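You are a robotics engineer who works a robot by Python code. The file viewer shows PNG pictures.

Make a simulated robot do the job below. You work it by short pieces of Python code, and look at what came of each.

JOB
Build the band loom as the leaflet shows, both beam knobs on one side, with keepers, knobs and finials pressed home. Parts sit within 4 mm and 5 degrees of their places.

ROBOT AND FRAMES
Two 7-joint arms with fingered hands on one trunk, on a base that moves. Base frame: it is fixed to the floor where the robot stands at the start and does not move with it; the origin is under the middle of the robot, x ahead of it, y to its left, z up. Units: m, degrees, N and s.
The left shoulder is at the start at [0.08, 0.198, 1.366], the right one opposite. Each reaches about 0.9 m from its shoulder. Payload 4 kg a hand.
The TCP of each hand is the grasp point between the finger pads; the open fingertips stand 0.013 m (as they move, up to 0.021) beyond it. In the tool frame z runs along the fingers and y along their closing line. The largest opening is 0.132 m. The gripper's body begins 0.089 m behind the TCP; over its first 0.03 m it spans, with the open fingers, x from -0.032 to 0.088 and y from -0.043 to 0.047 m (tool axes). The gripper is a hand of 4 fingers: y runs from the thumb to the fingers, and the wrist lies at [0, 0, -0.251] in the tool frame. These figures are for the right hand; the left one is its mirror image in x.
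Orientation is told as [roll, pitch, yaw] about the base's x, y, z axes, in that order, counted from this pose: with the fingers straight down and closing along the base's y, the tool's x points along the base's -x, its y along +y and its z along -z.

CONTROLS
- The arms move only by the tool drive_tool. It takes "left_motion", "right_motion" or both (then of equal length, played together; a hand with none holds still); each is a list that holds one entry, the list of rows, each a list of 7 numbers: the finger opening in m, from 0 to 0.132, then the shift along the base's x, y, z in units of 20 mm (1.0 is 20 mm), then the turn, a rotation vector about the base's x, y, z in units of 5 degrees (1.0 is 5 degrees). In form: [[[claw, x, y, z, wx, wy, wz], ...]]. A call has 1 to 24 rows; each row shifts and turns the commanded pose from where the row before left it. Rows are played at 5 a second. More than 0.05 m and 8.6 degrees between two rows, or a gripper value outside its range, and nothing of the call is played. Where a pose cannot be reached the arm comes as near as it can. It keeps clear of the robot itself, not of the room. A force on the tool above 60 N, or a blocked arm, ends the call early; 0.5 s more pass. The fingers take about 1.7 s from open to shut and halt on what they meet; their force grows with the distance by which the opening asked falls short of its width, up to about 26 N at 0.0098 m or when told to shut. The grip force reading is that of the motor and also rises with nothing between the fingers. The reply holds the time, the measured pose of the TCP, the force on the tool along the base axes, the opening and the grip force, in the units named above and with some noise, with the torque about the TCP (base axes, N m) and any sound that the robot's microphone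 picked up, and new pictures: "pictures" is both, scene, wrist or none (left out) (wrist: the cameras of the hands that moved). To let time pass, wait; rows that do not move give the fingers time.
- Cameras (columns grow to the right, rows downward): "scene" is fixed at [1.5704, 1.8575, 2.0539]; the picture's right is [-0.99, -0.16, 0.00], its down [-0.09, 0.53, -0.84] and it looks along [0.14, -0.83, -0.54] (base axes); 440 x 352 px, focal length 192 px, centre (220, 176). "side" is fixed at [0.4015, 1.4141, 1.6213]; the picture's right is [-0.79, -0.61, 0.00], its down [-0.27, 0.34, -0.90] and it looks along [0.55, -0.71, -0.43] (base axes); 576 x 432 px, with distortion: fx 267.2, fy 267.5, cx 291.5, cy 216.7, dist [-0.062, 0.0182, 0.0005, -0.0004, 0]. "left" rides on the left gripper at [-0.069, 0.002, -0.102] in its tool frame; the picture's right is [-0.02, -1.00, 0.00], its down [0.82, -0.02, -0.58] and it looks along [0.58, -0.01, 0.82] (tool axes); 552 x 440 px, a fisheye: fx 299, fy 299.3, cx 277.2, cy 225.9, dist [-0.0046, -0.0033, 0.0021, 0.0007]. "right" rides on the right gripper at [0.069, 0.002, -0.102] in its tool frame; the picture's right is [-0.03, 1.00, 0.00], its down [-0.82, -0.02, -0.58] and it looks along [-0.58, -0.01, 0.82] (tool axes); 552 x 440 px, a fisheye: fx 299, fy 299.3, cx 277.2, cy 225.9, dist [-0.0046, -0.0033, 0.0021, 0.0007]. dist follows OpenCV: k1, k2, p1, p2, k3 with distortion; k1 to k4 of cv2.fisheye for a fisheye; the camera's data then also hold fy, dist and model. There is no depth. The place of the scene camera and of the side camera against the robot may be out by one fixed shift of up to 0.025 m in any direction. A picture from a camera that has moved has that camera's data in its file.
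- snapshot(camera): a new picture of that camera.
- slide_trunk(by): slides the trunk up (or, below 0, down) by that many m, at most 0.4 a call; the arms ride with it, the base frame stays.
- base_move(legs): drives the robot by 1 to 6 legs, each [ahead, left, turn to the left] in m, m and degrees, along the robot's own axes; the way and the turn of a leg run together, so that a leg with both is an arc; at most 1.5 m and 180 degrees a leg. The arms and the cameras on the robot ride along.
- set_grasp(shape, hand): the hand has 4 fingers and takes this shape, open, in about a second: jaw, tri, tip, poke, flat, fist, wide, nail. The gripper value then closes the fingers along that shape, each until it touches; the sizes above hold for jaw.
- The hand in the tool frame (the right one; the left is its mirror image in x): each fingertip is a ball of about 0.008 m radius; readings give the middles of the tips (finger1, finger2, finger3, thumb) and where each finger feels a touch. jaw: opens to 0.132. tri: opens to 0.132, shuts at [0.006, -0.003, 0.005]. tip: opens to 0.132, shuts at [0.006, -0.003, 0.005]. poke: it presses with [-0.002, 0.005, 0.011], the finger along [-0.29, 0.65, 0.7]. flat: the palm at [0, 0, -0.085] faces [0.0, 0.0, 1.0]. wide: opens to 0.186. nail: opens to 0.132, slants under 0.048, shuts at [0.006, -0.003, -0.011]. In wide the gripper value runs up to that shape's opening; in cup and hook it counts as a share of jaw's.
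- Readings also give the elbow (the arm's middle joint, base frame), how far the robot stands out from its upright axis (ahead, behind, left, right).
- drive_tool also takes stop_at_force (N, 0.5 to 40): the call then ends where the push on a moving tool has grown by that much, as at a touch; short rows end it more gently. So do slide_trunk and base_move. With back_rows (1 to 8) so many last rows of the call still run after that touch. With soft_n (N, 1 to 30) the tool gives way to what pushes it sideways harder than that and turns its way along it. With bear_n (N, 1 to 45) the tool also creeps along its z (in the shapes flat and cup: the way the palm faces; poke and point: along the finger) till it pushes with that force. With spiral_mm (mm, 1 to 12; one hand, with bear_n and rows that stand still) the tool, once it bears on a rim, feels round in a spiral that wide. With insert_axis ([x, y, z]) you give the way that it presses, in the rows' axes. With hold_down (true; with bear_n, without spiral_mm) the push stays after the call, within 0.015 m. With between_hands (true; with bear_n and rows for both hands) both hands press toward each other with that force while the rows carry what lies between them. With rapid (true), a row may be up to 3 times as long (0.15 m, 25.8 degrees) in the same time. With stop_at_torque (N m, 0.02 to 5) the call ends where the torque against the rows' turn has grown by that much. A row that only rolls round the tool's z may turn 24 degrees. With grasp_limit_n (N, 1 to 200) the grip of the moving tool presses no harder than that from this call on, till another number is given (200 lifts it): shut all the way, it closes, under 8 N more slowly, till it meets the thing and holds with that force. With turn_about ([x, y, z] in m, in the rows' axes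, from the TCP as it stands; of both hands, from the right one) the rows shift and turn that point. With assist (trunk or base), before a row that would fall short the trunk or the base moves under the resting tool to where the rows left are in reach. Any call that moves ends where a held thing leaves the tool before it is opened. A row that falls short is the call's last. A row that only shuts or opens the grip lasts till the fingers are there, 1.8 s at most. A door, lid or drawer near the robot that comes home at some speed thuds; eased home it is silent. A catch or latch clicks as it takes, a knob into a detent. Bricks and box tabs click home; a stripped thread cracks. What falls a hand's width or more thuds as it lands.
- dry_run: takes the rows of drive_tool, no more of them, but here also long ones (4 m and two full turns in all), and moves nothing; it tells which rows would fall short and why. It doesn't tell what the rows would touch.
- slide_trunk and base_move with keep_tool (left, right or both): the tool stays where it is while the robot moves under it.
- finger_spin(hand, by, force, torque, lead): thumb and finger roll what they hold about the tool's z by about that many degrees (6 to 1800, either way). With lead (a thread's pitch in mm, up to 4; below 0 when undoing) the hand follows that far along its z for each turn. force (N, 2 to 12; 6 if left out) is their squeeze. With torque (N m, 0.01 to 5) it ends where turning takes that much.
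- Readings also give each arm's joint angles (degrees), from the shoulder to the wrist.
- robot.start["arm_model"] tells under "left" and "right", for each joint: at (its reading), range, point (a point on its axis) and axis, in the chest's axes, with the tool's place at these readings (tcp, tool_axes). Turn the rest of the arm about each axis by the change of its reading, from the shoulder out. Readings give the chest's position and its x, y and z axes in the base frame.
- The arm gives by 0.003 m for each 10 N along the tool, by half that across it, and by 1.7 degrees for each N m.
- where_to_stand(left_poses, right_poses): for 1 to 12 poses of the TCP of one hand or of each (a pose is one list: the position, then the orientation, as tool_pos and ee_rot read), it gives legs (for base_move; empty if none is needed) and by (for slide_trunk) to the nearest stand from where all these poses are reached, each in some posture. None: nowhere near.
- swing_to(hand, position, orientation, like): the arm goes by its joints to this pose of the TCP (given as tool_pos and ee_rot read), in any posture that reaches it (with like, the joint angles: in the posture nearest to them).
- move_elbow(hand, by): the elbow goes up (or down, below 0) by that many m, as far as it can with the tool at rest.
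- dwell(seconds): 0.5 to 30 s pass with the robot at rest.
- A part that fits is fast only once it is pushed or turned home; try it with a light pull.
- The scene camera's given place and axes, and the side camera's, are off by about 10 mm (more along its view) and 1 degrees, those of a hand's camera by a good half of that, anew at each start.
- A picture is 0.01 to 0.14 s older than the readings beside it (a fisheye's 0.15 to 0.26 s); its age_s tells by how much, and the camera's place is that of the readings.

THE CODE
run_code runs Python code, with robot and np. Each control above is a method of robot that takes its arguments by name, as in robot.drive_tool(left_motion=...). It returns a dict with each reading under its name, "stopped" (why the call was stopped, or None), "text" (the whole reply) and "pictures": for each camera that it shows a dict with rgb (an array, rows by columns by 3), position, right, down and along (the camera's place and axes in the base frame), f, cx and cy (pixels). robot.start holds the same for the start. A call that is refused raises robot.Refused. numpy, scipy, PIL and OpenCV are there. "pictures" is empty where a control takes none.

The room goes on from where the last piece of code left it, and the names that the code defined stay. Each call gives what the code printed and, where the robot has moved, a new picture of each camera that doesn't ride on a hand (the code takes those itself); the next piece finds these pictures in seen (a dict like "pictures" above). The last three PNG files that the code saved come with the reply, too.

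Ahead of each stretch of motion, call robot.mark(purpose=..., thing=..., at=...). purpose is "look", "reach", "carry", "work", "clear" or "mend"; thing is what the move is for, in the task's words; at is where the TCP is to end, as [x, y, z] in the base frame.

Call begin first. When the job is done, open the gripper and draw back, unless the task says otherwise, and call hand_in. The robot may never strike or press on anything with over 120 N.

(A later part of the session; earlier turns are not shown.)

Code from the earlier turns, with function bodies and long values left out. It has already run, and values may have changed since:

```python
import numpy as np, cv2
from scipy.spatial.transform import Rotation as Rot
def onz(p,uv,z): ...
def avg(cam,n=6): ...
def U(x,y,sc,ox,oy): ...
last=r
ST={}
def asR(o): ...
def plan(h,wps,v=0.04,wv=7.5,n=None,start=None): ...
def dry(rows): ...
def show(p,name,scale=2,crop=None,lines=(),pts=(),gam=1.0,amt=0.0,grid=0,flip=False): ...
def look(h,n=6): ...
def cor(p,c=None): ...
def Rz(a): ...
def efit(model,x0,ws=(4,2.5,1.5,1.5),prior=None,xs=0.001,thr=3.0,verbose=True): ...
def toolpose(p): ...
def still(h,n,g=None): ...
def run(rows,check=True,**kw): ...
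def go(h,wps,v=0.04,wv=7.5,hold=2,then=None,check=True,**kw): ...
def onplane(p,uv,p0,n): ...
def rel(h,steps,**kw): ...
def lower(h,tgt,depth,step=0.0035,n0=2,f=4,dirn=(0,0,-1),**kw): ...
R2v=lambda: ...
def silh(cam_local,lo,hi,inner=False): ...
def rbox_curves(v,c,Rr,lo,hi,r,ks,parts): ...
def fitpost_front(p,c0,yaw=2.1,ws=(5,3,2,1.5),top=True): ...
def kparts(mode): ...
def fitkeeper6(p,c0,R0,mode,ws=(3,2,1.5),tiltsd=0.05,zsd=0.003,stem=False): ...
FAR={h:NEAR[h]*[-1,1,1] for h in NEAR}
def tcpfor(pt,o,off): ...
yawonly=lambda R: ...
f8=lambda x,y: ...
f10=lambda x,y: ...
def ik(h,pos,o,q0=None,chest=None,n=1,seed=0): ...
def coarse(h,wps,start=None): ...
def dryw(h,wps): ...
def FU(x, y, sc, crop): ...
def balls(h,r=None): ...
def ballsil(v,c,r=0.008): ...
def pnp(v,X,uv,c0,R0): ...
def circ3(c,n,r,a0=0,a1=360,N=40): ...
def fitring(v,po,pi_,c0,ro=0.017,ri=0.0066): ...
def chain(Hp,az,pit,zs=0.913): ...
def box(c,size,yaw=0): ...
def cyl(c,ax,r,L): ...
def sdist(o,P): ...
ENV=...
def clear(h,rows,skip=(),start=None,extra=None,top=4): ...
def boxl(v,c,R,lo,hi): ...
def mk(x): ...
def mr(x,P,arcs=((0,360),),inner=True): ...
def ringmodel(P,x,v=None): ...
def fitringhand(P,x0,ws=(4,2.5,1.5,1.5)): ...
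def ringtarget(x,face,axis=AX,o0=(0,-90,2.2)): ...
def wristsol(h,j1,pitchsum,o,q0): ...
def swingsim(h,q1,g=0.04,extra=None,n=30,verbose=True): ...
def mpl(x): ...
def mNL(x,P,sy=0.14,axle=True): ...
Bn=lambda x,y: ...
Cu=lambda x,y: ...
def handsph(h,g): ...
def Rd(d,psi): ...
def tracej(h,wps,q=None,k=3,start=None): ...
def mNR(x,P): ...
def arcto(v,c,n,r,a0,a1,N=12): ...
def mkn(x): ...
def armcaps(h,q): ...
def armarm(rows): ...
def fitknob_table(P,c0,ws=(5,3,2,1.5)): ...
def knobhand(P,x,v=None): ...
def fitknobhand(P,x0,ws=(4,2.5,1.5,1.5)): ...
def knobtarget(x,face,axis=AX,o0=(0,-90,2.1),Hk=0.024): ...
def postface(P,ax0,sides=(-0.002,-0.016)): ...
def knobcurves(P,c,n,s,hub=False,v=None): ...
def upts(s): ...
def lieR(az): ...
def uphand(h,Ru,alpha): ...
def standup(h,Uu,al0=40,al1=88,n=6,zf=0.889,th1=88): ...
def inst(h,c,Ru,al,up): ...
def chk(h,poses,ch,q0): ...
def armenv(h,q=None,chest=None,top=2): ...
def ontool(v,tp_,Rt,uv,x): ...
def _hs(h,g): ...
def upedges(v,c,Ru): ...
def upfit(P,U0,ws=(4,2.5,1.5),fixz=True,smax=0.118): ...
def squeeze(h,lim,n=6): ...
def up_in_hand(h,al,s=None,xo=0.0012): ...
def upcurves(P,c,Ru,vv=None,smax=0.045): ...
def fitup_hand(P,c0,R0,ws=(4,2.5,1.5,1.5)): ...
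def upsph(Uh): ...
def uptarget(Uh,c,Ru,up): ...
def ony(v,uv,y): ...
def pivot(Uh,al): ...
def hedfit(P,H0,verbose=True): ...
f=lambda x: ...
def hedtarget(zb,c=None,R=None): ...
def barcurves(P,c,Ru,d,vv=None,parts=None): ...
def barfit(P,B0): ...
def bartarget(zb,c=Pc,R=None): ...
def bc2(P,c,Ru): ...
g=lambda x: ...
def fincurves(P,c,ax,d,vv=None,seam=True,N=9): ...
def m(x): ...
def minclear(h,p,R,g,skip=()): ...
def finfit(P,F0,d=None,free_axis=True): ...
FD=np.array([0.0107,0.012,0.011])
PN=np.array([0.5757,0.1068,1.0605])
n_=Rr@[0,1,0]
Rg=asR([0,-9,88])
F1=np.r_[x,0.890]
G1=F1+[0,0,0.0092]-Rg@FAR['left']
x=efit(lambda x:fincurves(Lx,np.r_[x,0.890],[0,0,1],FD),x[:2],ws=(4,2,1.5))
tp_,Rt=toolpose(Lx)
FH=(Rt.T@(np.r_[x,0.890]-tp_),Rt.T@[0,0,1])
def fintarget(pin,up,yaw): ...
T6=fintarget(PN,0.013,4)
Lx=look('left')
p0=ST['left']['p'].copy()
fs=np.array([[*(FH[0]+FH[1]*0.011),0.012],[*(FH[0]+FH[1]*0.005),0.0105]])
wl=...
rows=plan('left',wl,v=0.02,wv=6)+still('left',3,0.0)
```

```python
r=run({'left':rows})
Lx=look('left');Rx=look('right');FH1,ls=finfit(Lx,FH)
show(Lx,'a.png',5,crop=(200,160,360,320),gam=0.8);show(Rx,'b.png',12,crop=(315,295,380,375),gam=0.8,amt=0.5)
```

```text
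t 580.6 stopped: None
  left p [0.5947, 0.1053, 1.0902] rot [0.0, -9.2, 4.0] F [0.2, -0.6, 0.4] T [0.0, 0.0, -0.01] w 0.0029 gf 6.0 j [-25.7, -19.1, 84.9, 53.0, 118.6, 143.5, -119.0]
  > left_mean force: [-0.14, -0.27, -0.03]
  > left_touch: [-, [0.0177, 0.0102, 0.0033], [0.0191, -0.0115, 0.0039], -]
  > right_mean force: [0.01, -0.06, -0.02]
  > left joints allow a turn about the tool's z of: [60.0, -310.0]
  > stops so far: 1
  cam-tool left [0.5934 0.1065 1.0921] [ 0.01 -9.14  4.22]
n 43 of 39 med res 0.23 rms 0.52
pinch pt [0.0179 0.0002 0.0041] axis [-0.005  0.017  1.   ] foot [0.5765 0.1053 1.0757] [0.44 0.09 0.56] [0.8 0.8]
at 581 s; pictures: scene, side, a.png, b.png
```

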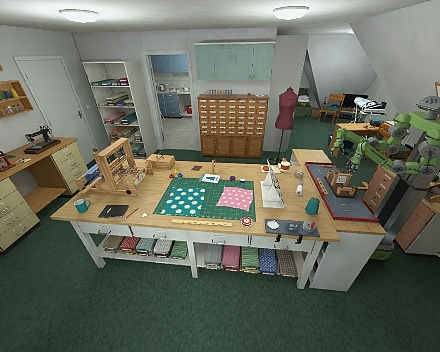

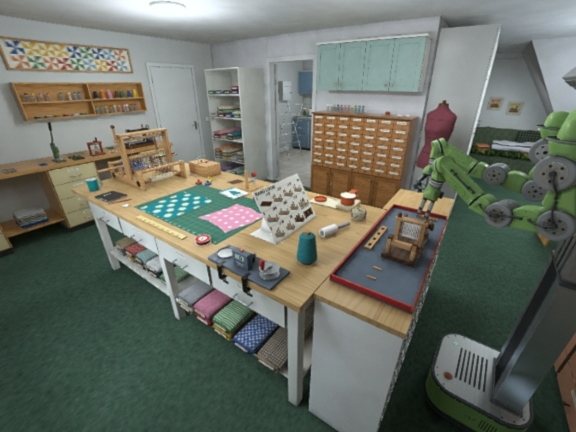

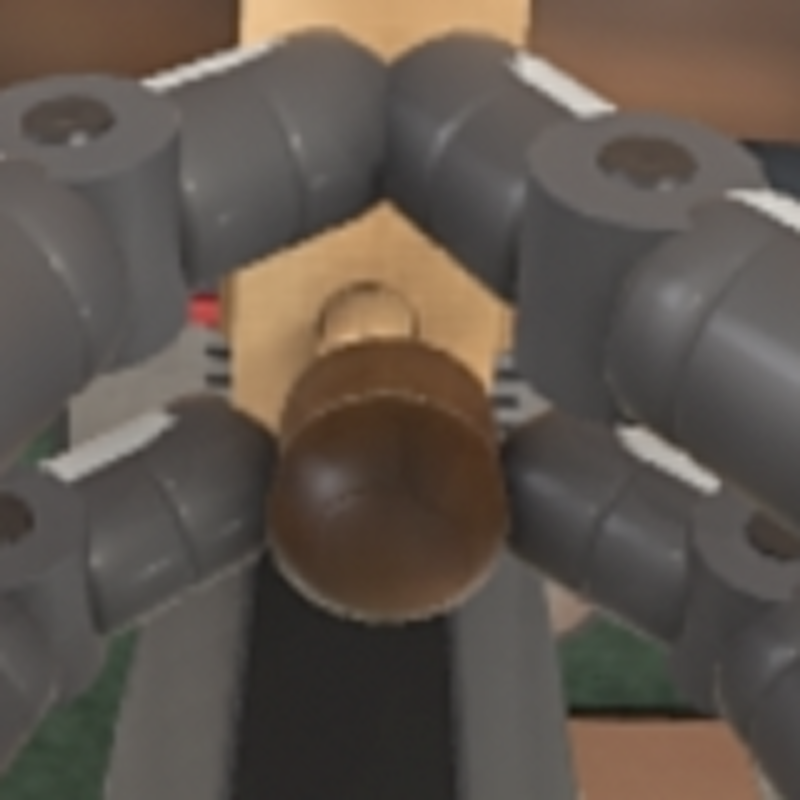

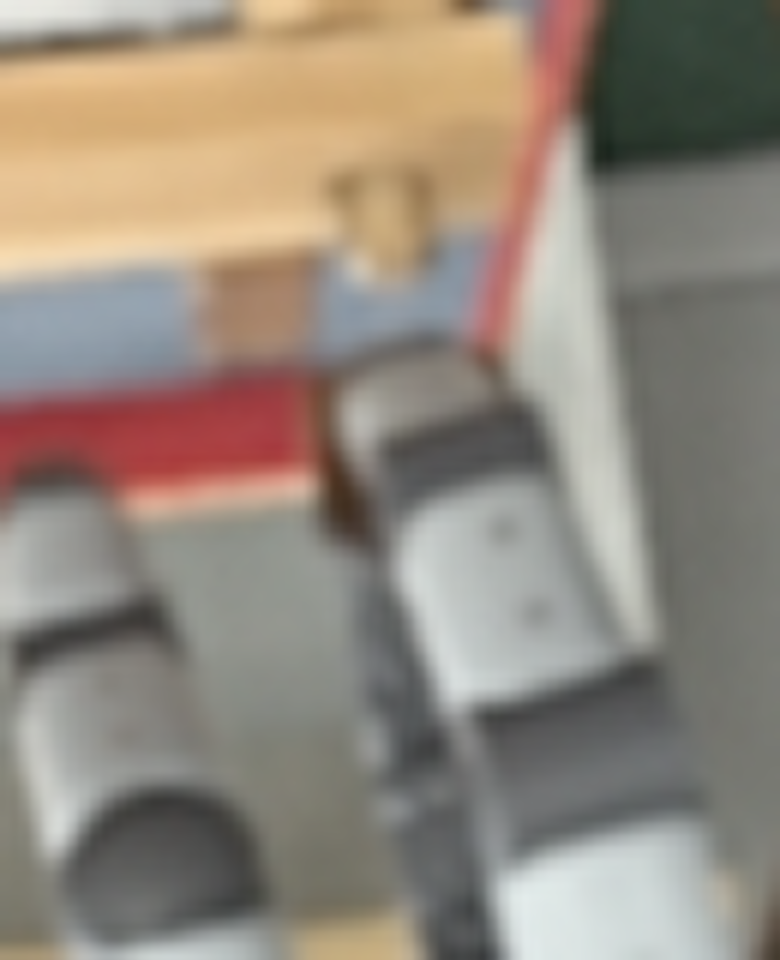

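```python
vl=cor(Lx);vr=cor(Rx);tp_,Rt=toolpose(Lx)
for z in(1.046,1.0475):
    print(z,'pin front',onz(vl,U(368,286,5,200,160),z)[0].round(4),'sides',onz(vl,U(323,328,5,200,160),z)[0].round(4),onz(vl,U(413,328,5,200,160),z)[0].round(4))
print('finial foot',(tp_+Rt@FH[0]).round(4),(tp_+Rt@FH1[0]).round(4))
print([onplane(vr,U(x,y,12,315,295),p0_,n_)[0].round(4) for p0_ in [np.array([0.6365,0.1087,1.05])] for x,y in((343,240),(437,235),(392,262),(313,440),(503,380))])
```

```text
1.046 pin front [0.5788 0.1076 1.046 ] sides [0.573  0.1124 1.046 ] [0.574 0.102 1.046]
1.0475 pin front [0.5795 0.1077 1.0475] sides [0.5737 0.1124 1.0475] [0.5747 0.1021 1.0475]
finial foot [0.5761 0.1052 1.0749] [0.5765 0.1053 1.0757]
[array([0.578 , 0.1065, 1.0527]), array([0.5678, 0.1062, 1.0534]), array([0.573 , 0.1064, 1.056 ]), array([0.5838, 0.1067, 1.0755]), array([0.563 , 0.106 , 1.0711])]
at 581 s; pictures: none, as the robot has not moved
```

```python
tg=(ST['left']['p']+[-0.001,0.002,-0.007],ST['left']['R'])
robot.mark(purpose='carry',thing='finial',at=(tg[0]+[0,0,-0.02]).tolist())
z0=ST['left']['p'][2]
r=lower('left',tg,0.024,step=0.002,n0=2,f=3);print('down',z0-ST['left']['p'][2])
Lx=look('left');Rx=look('right');FH1,ls=finfit(Lx,FH)
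show(Lx,'a.png',5,crop=(200,160,360,320),gam=0.8);show(Rx,'b.png',12,crop=(315,285,380,365),gam=0.8,amt=0.5)
```

```text
t 583.8 stopped: stopped in row 13 (left hand): the force on the tool changed by as much as was asked; the commanded pose now lies on the row's line, as far along as the tool got
  left p [0.5926, 0.1077, 1.0649] rot [-0.1, -9.1, 4.0] F [-0.6, -0.7, 0.1] T [0.02, -0.01, 0.02] w 0.0032 gf 6.3 j [-25.4, -19.7, 80.3, 56.1, 121.8, 139.4, -115.9]
  > left_touch: [-, [0.0178, 0.0108, 0.0035], [0.0186, -0.0104, 0.0029], -]
  > left joints allow a turn about the tool's z of: [60.0, -310.0]
  > heard: snap
  > stops so far: 1
  > stopped in row 13 (left hand): the force on the tool changed by as much as was asked; the commanded pose now lies on the row's line, as far along as the tool got
  cam-tool left [0.594  0.1079 1.0665] [-0.03 -9.05  4.23]
down 0.025511744548658122
n 44 of 39 med res 0.41 rms 0.67
pinch pt [0.0173 0.0002 0.0024] axis [-0.005  0.006  1.   ] foot [0.5773 0.1068 1.052 ] [0.58 0.12 0.71] [1.1 1. ]
at 584 s; pictures: scene, side, a.png, b.png
```

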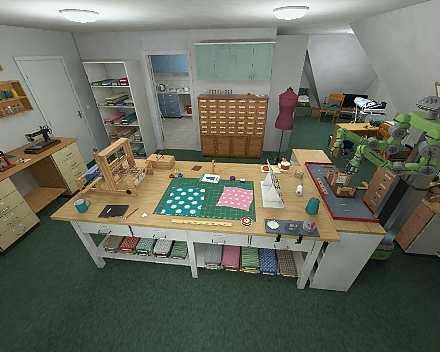

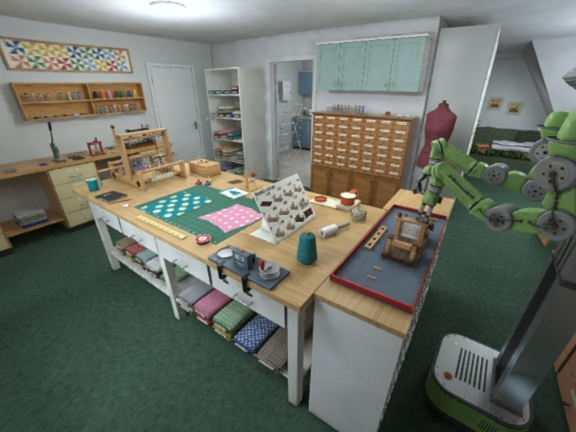

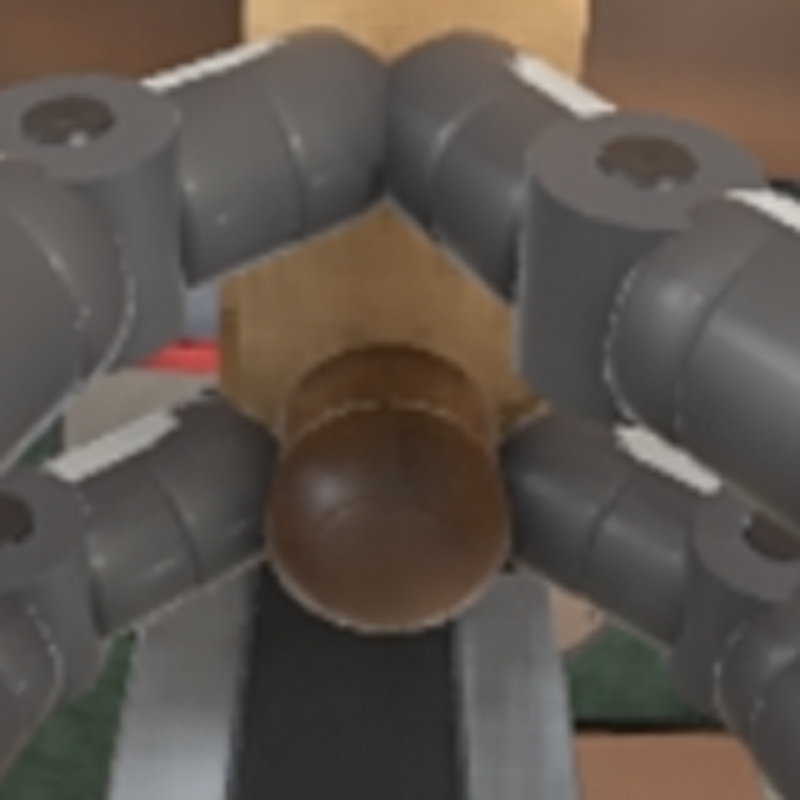

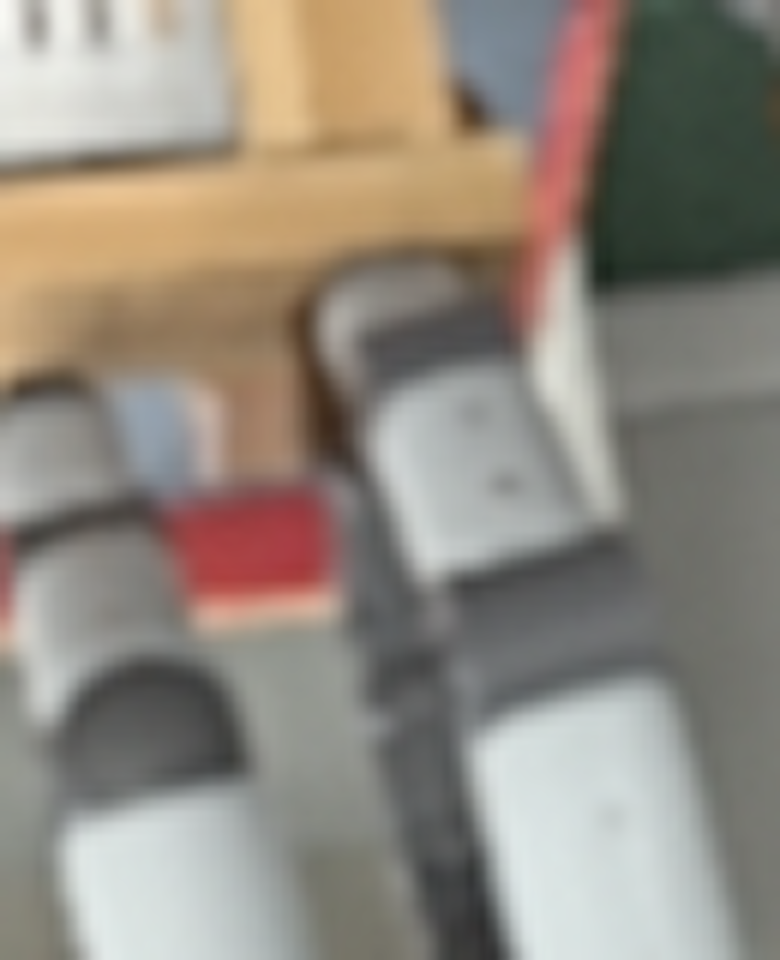

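```python
p0=ST['left']['p'].copy();R0=ST['left']['R']
robot.mark(purpose='clear',thing='finial',at=[0.60,0.30,1.12])
rows=still('left',1,0.034)+plan('left',[(p0+[0,0,0.018],R0,0.034),(p0+[0,0.004,0.036],R0,0.04)],v=0.012,start=(p0,R0,0.034))+still('left',2,0.04)
r=run({'left':rows})
Lx=look('left');Rx=look('right')
show(Lx,'a.png',5,crop=(200,120,360,320),gam=0.8);show(Rx,'b.png',8,crop=(230,270,380,365),gam=0.8,amt=0.5)
```

```text
t 586.2 stopped: None
  left p [0.5922, 0.1123, 1.1014] rot [-0.1, -9.2, 4.0] F [1.1, -0.1, 0.3] T [-0.01, 0.0, 0.02] w 0.0394 gf 0.1 j [-25.0, -20.1, 87.6, 52.1, 117.3, 145.3, -121.1]
  > left_mean force: [-0.09, 0.41, -0.09]
  > right_mean force: [0.17, 0.53, 0.16]
  > left joints allow a turn about the tool's z of: [50.0, -310.0]
  > stops so far: 1
  cam-tool left [0.5952 0.1118 1.1009] [-0.1  -9.17  4.13]
at 586 s; pictures: scene, side, a.png, b.png
```

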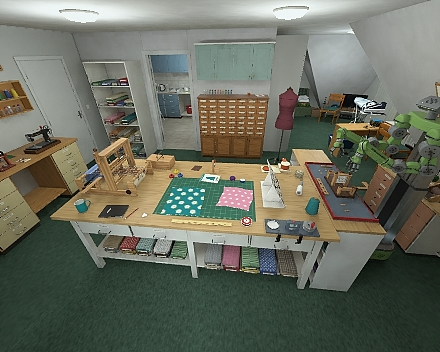

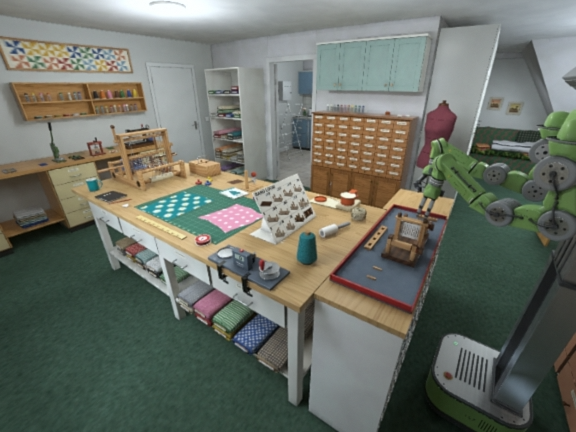

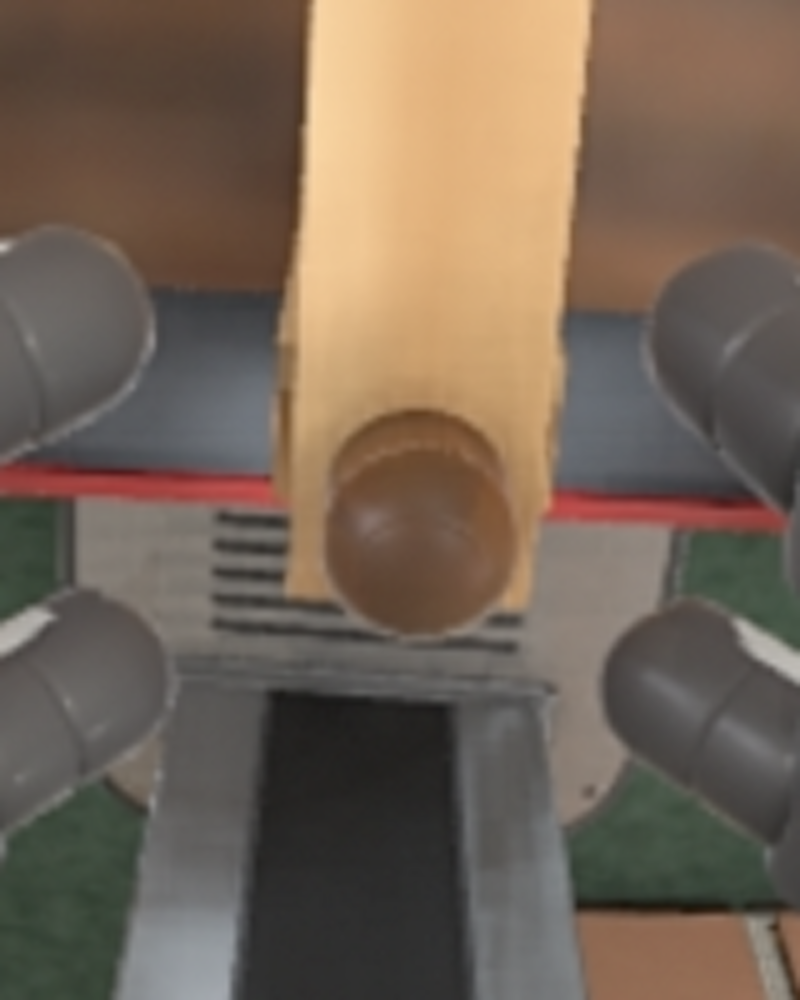

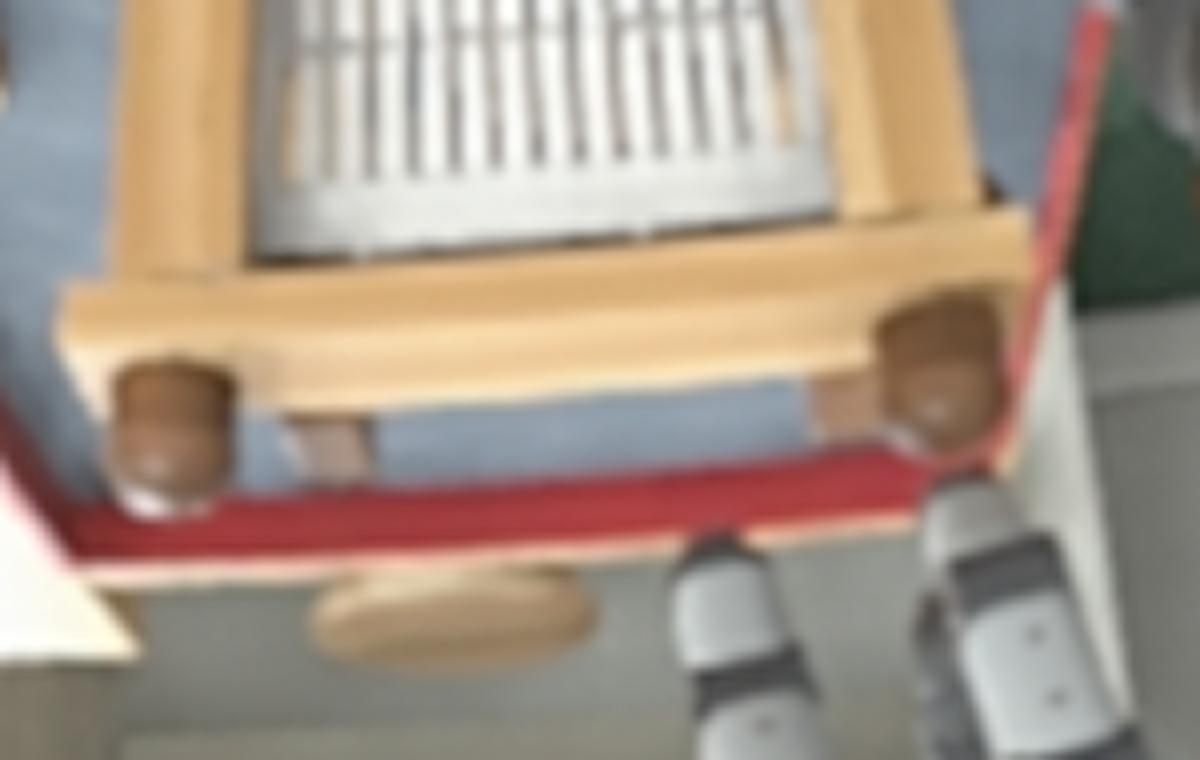

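```python
for c0 in([0.6975,0.111,1.046],[0.573,0.1064,1.046]):
    x=efit(lambda x:fincurves(Rx,np.array([x[0],c0[1],x[1]]),[0,0,1],FD,seam=False)[:3],[c0[0],c0[2]],ws=(3,2,1.5));print(x.round(4))
vr=cor(Rx);print('bar top edge',[onplane(vr,U(x,y,8,230,270),np.array([0.6365,0.1087,1.05])-n_*0.015,n_)[0].round(4) for x,y in((170,338),(940,272))])
ENV['finN']=cyl([0.5755,0.107,1.0605],[0,0,1],0.0105,0.024)
wl=[([0.60,0.22,1.115],[0,-6,40],0.06),([0.62,0.36,1.10],[0,4,86],0.08)]
rows=plan('left',wl,v=0.03)+still('left',2,0.08);print(dry({'left':rows}));clear('left',rows);tracej('left',wl)
```

```text
n 17 of 17 med res 0.15 rms 0.21
[0.6992 1.0485]
n 17 of 17 med res 0.22 rms 0.46
[0.5746 1.0484]
bar top edge [array([0.6975, 0.0959, 1.0471]), array([0.5753, 0.0914, 1.0466])]
every row is in reach
   clear finN 15.7 mm row 0 [0.018, -0.029, 0.005]
   clear pinN 28.2 mm row 0 [0.018, -0.029, 0.005]
   clear bar 38.9 mm row 0 [0.018, -0.029, 0.005]
   clear upN 50.1 mm row 0 [0.018, -0.029, 0.005]
[0.6   0.22  1.115] 0.0 [ -11.  -21.   93.   48.  108.  156. -109.] elbow [0.3  0.25 1.25]
[0.62 0.36 1.1 ] 0.0 [ 13.  -7.  82.  42. 110. 164. -90.] elbow [0.34 0.31 1.24]
at 586 s; pictures: scene, side
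```

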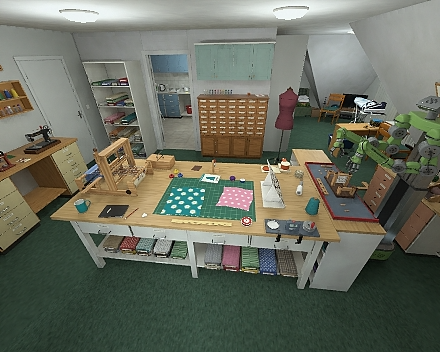

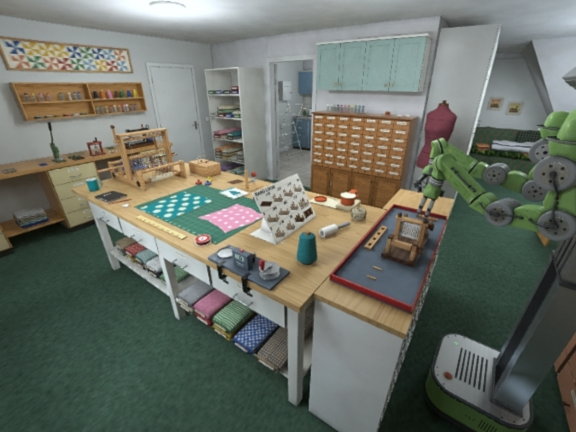

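```python
wl=[([0.60,0.22,1.11],[0,-6,40],0.06),([0.63,0.38,1.085],[0,3,86],0.08)]
robot.mark(purpose='clear',thing='band loom',at=[0.63,0.38,1.085])
r=go('left',wl,v=0.03,hold=3)
Lx=look('left');Rx=look('right');Sd=avg('side')
show(Lx,'a.png',4,crop=(170,150,400,440),gam=0.8,flip=True);show(Rx,'b.png',4,crop=(170,90,400,380),gam=0.9,flip=True);show(Sd,'c.png',5,crop=(230,150,470,330))
```

```text
t 589.7 stopped: None
  left p [0.6273, 0.3808, 1.0851] rot [0.1, 3.0, 85.6] F [0.4, -0.7, -0.2] T [0.01, -0.02, -0.02] w 0.0794 gf 0.1 j [15.2, -5.5, 79.3, 39.8, 119.6, 152.1, -82.1]
  > left_mean force: [0.11, 0.18, -0.07]
  > right_mean force: [-0.23, -0.16, -0.09]
  > left joints allow a turn about the tool's z of: [100.0, -260.0]
  > stops so far: 1
  cam-tool left [0.6276 0.3817 1.0854] [-0.02  3.03 85.59]
at 590 s; pictures: scene, side, a.png, b.png, c.png
```

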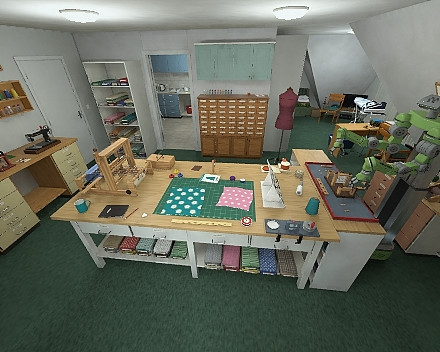

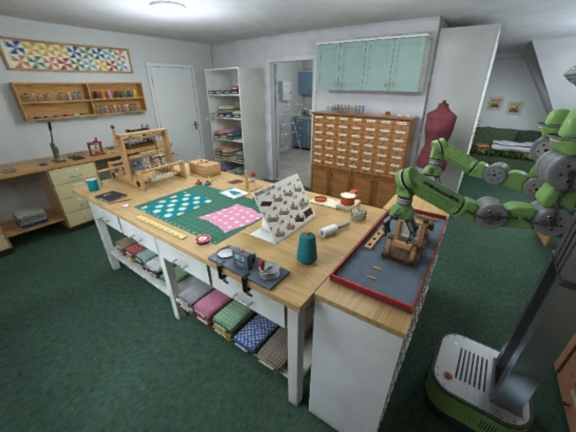

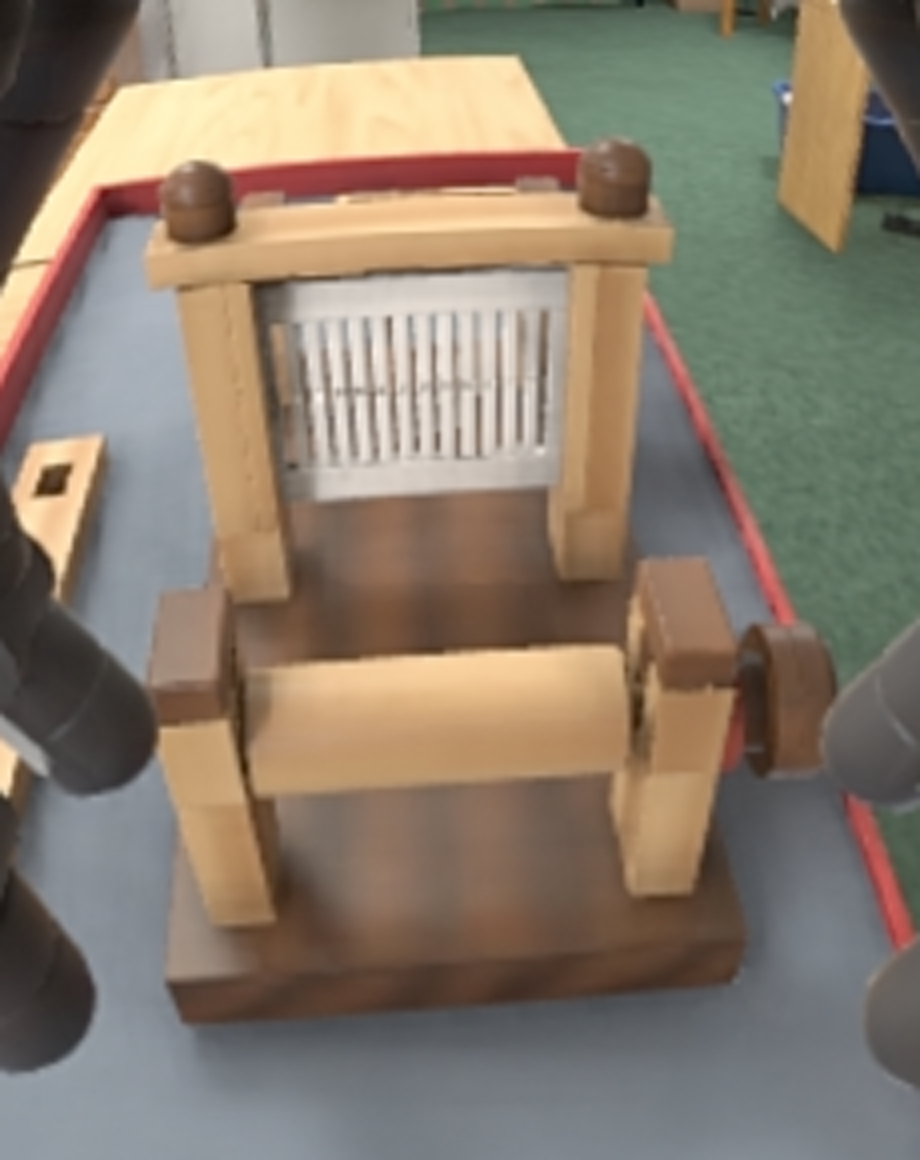

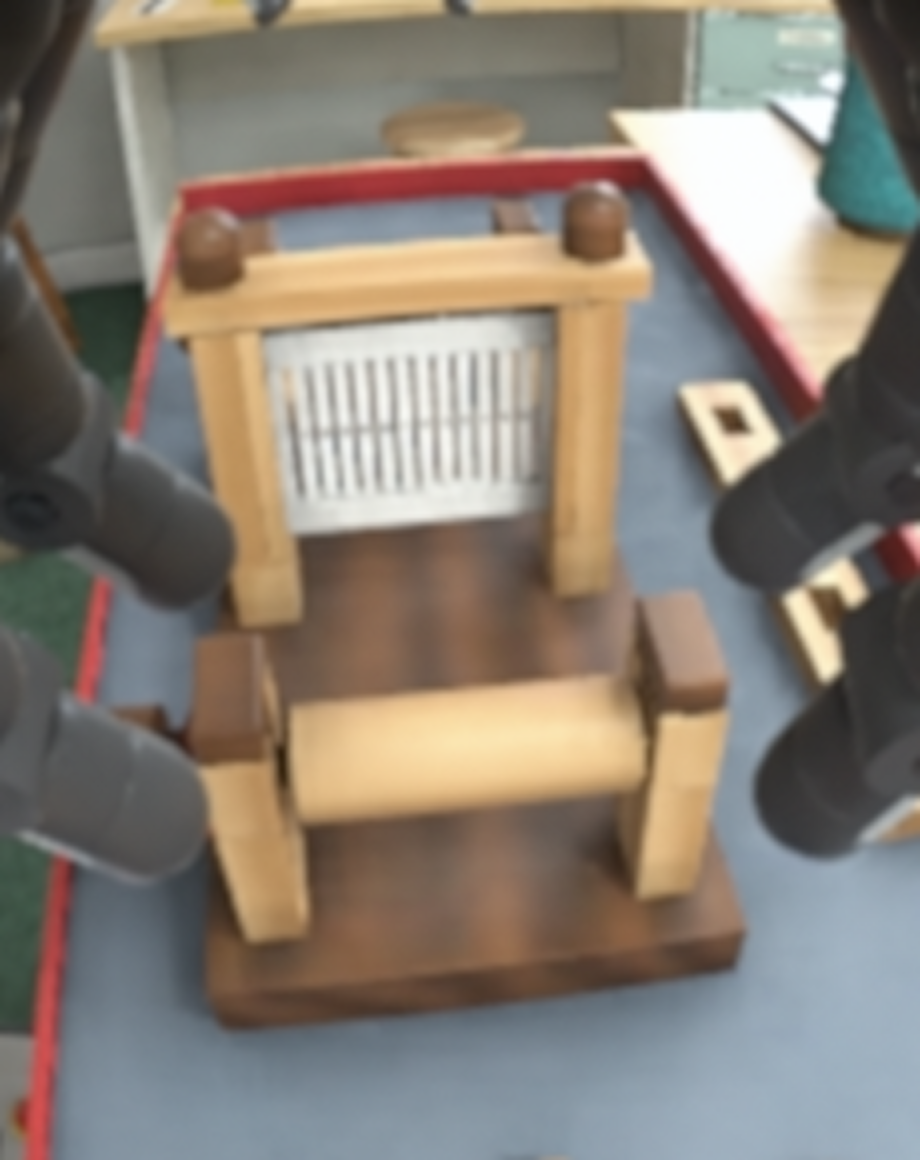

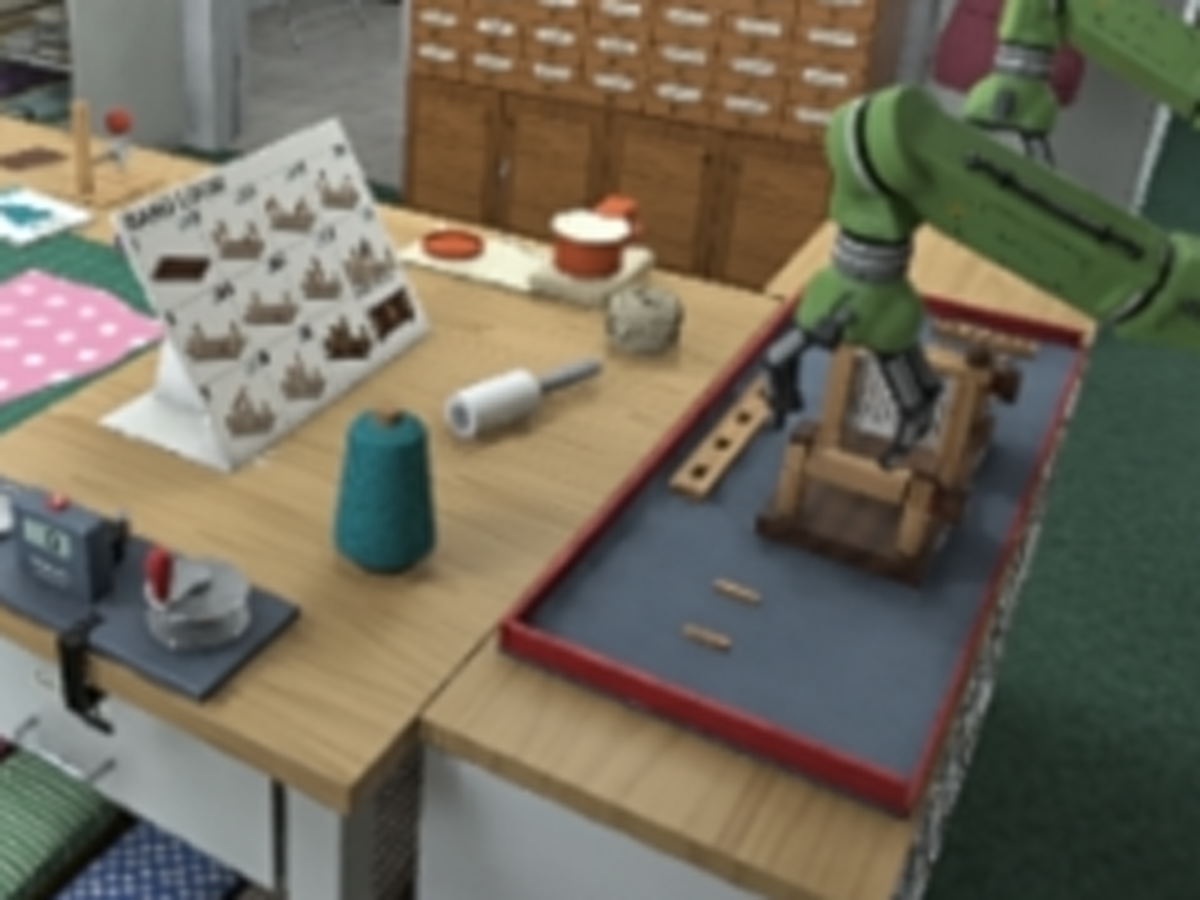

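```python
lc=np.array([1.17,0.19,0.97]);print(last['text'][-600:])
show(Rx,'a.png',2,gam=0.9,flip=True);show(Lx,'b.png',2,gam=0.9,flip=True)
show(Rx,'c.png',10,crop=(0,228,90,395),gam=1.2,amt=0.8,flip=True)
```

```text
ht_grip_force: 0.1
right_shape: jaw
right_fingertips: [[0.0181, 0.0383, 0.0049], [-0.0183, 0.0384, 0.0047], [-0.018, -0.0385, 0.0049], [0.0176, -0.0379, 0.0052]]
right_joint angles: [11.9, -6.7, 92.2, 26.4, 134.4, 148.8, -62.8]
right_elbow: [0.3431, -0.151, 1.283]
left joints allow a turn about the tool's z of: [100.0, -260.0]
trunk travel left (down, up): [-0.828, 0.012]
robot x, y, heading: [0.1137, 0.0779, 0.0]
stands out: [0.595, 0.275, 0.404, 0.352]
chest position: [0.1163, 0.0765, 1.4277]
chest axes: [[1.0, 0.0035, -0.0023], [-0.0035, 1.0, 0.0001], [0.0023, -0.0001, 1.0]]
stops so far: 1
at 590 s; pictures: a.png, b.png, c.png
```

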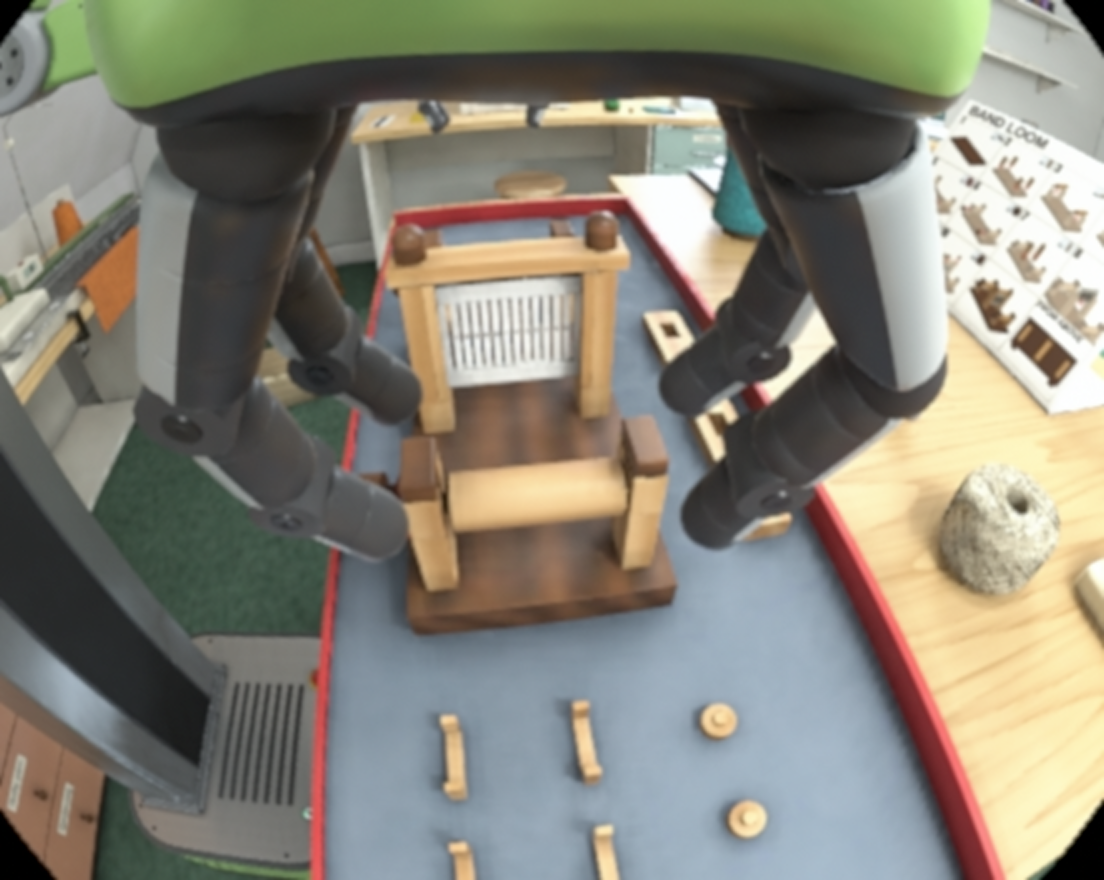

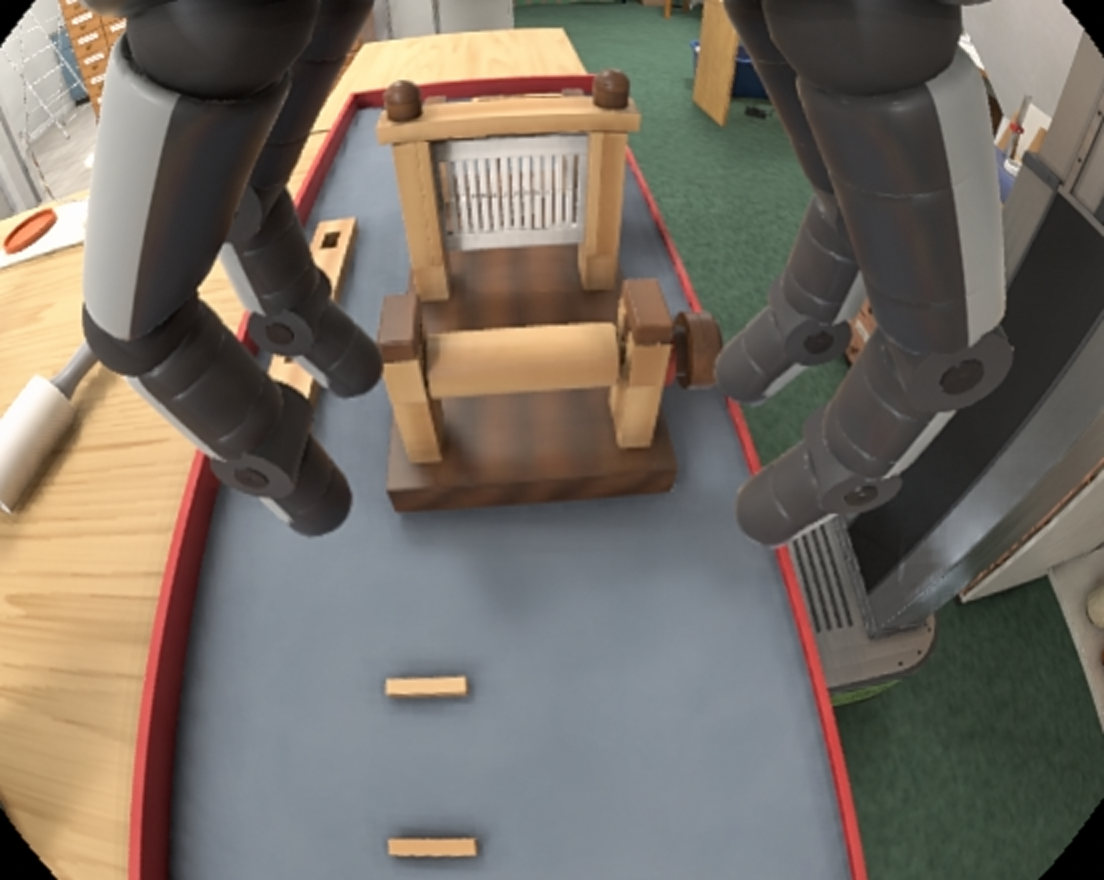

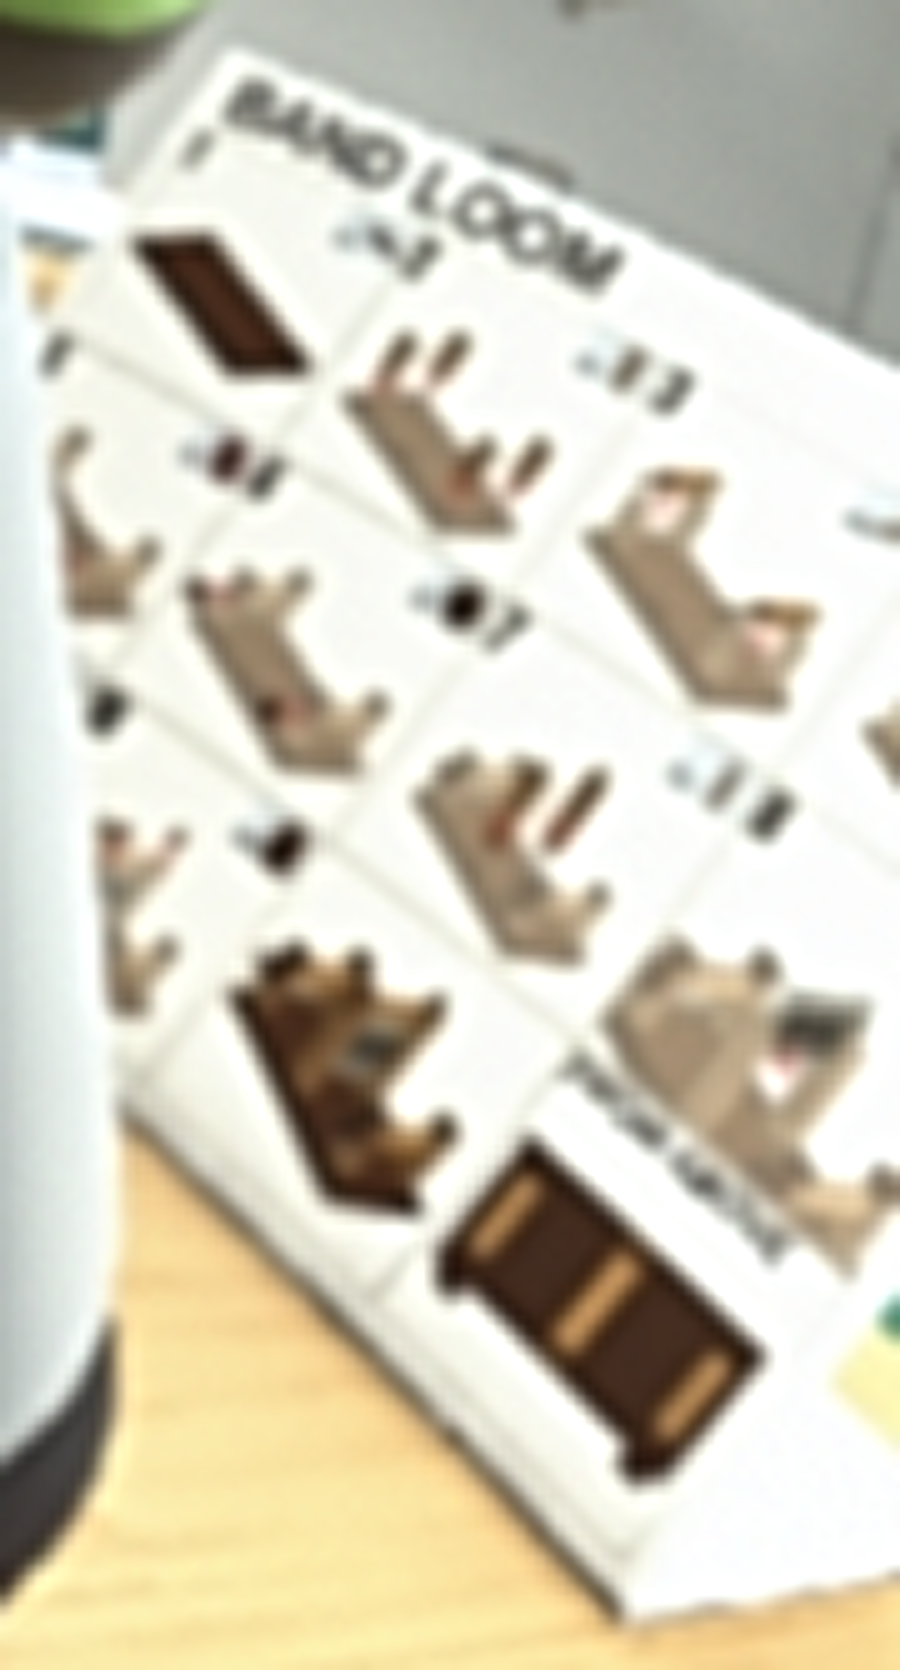

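Request:
hand_in()

```text
Handed in.
```

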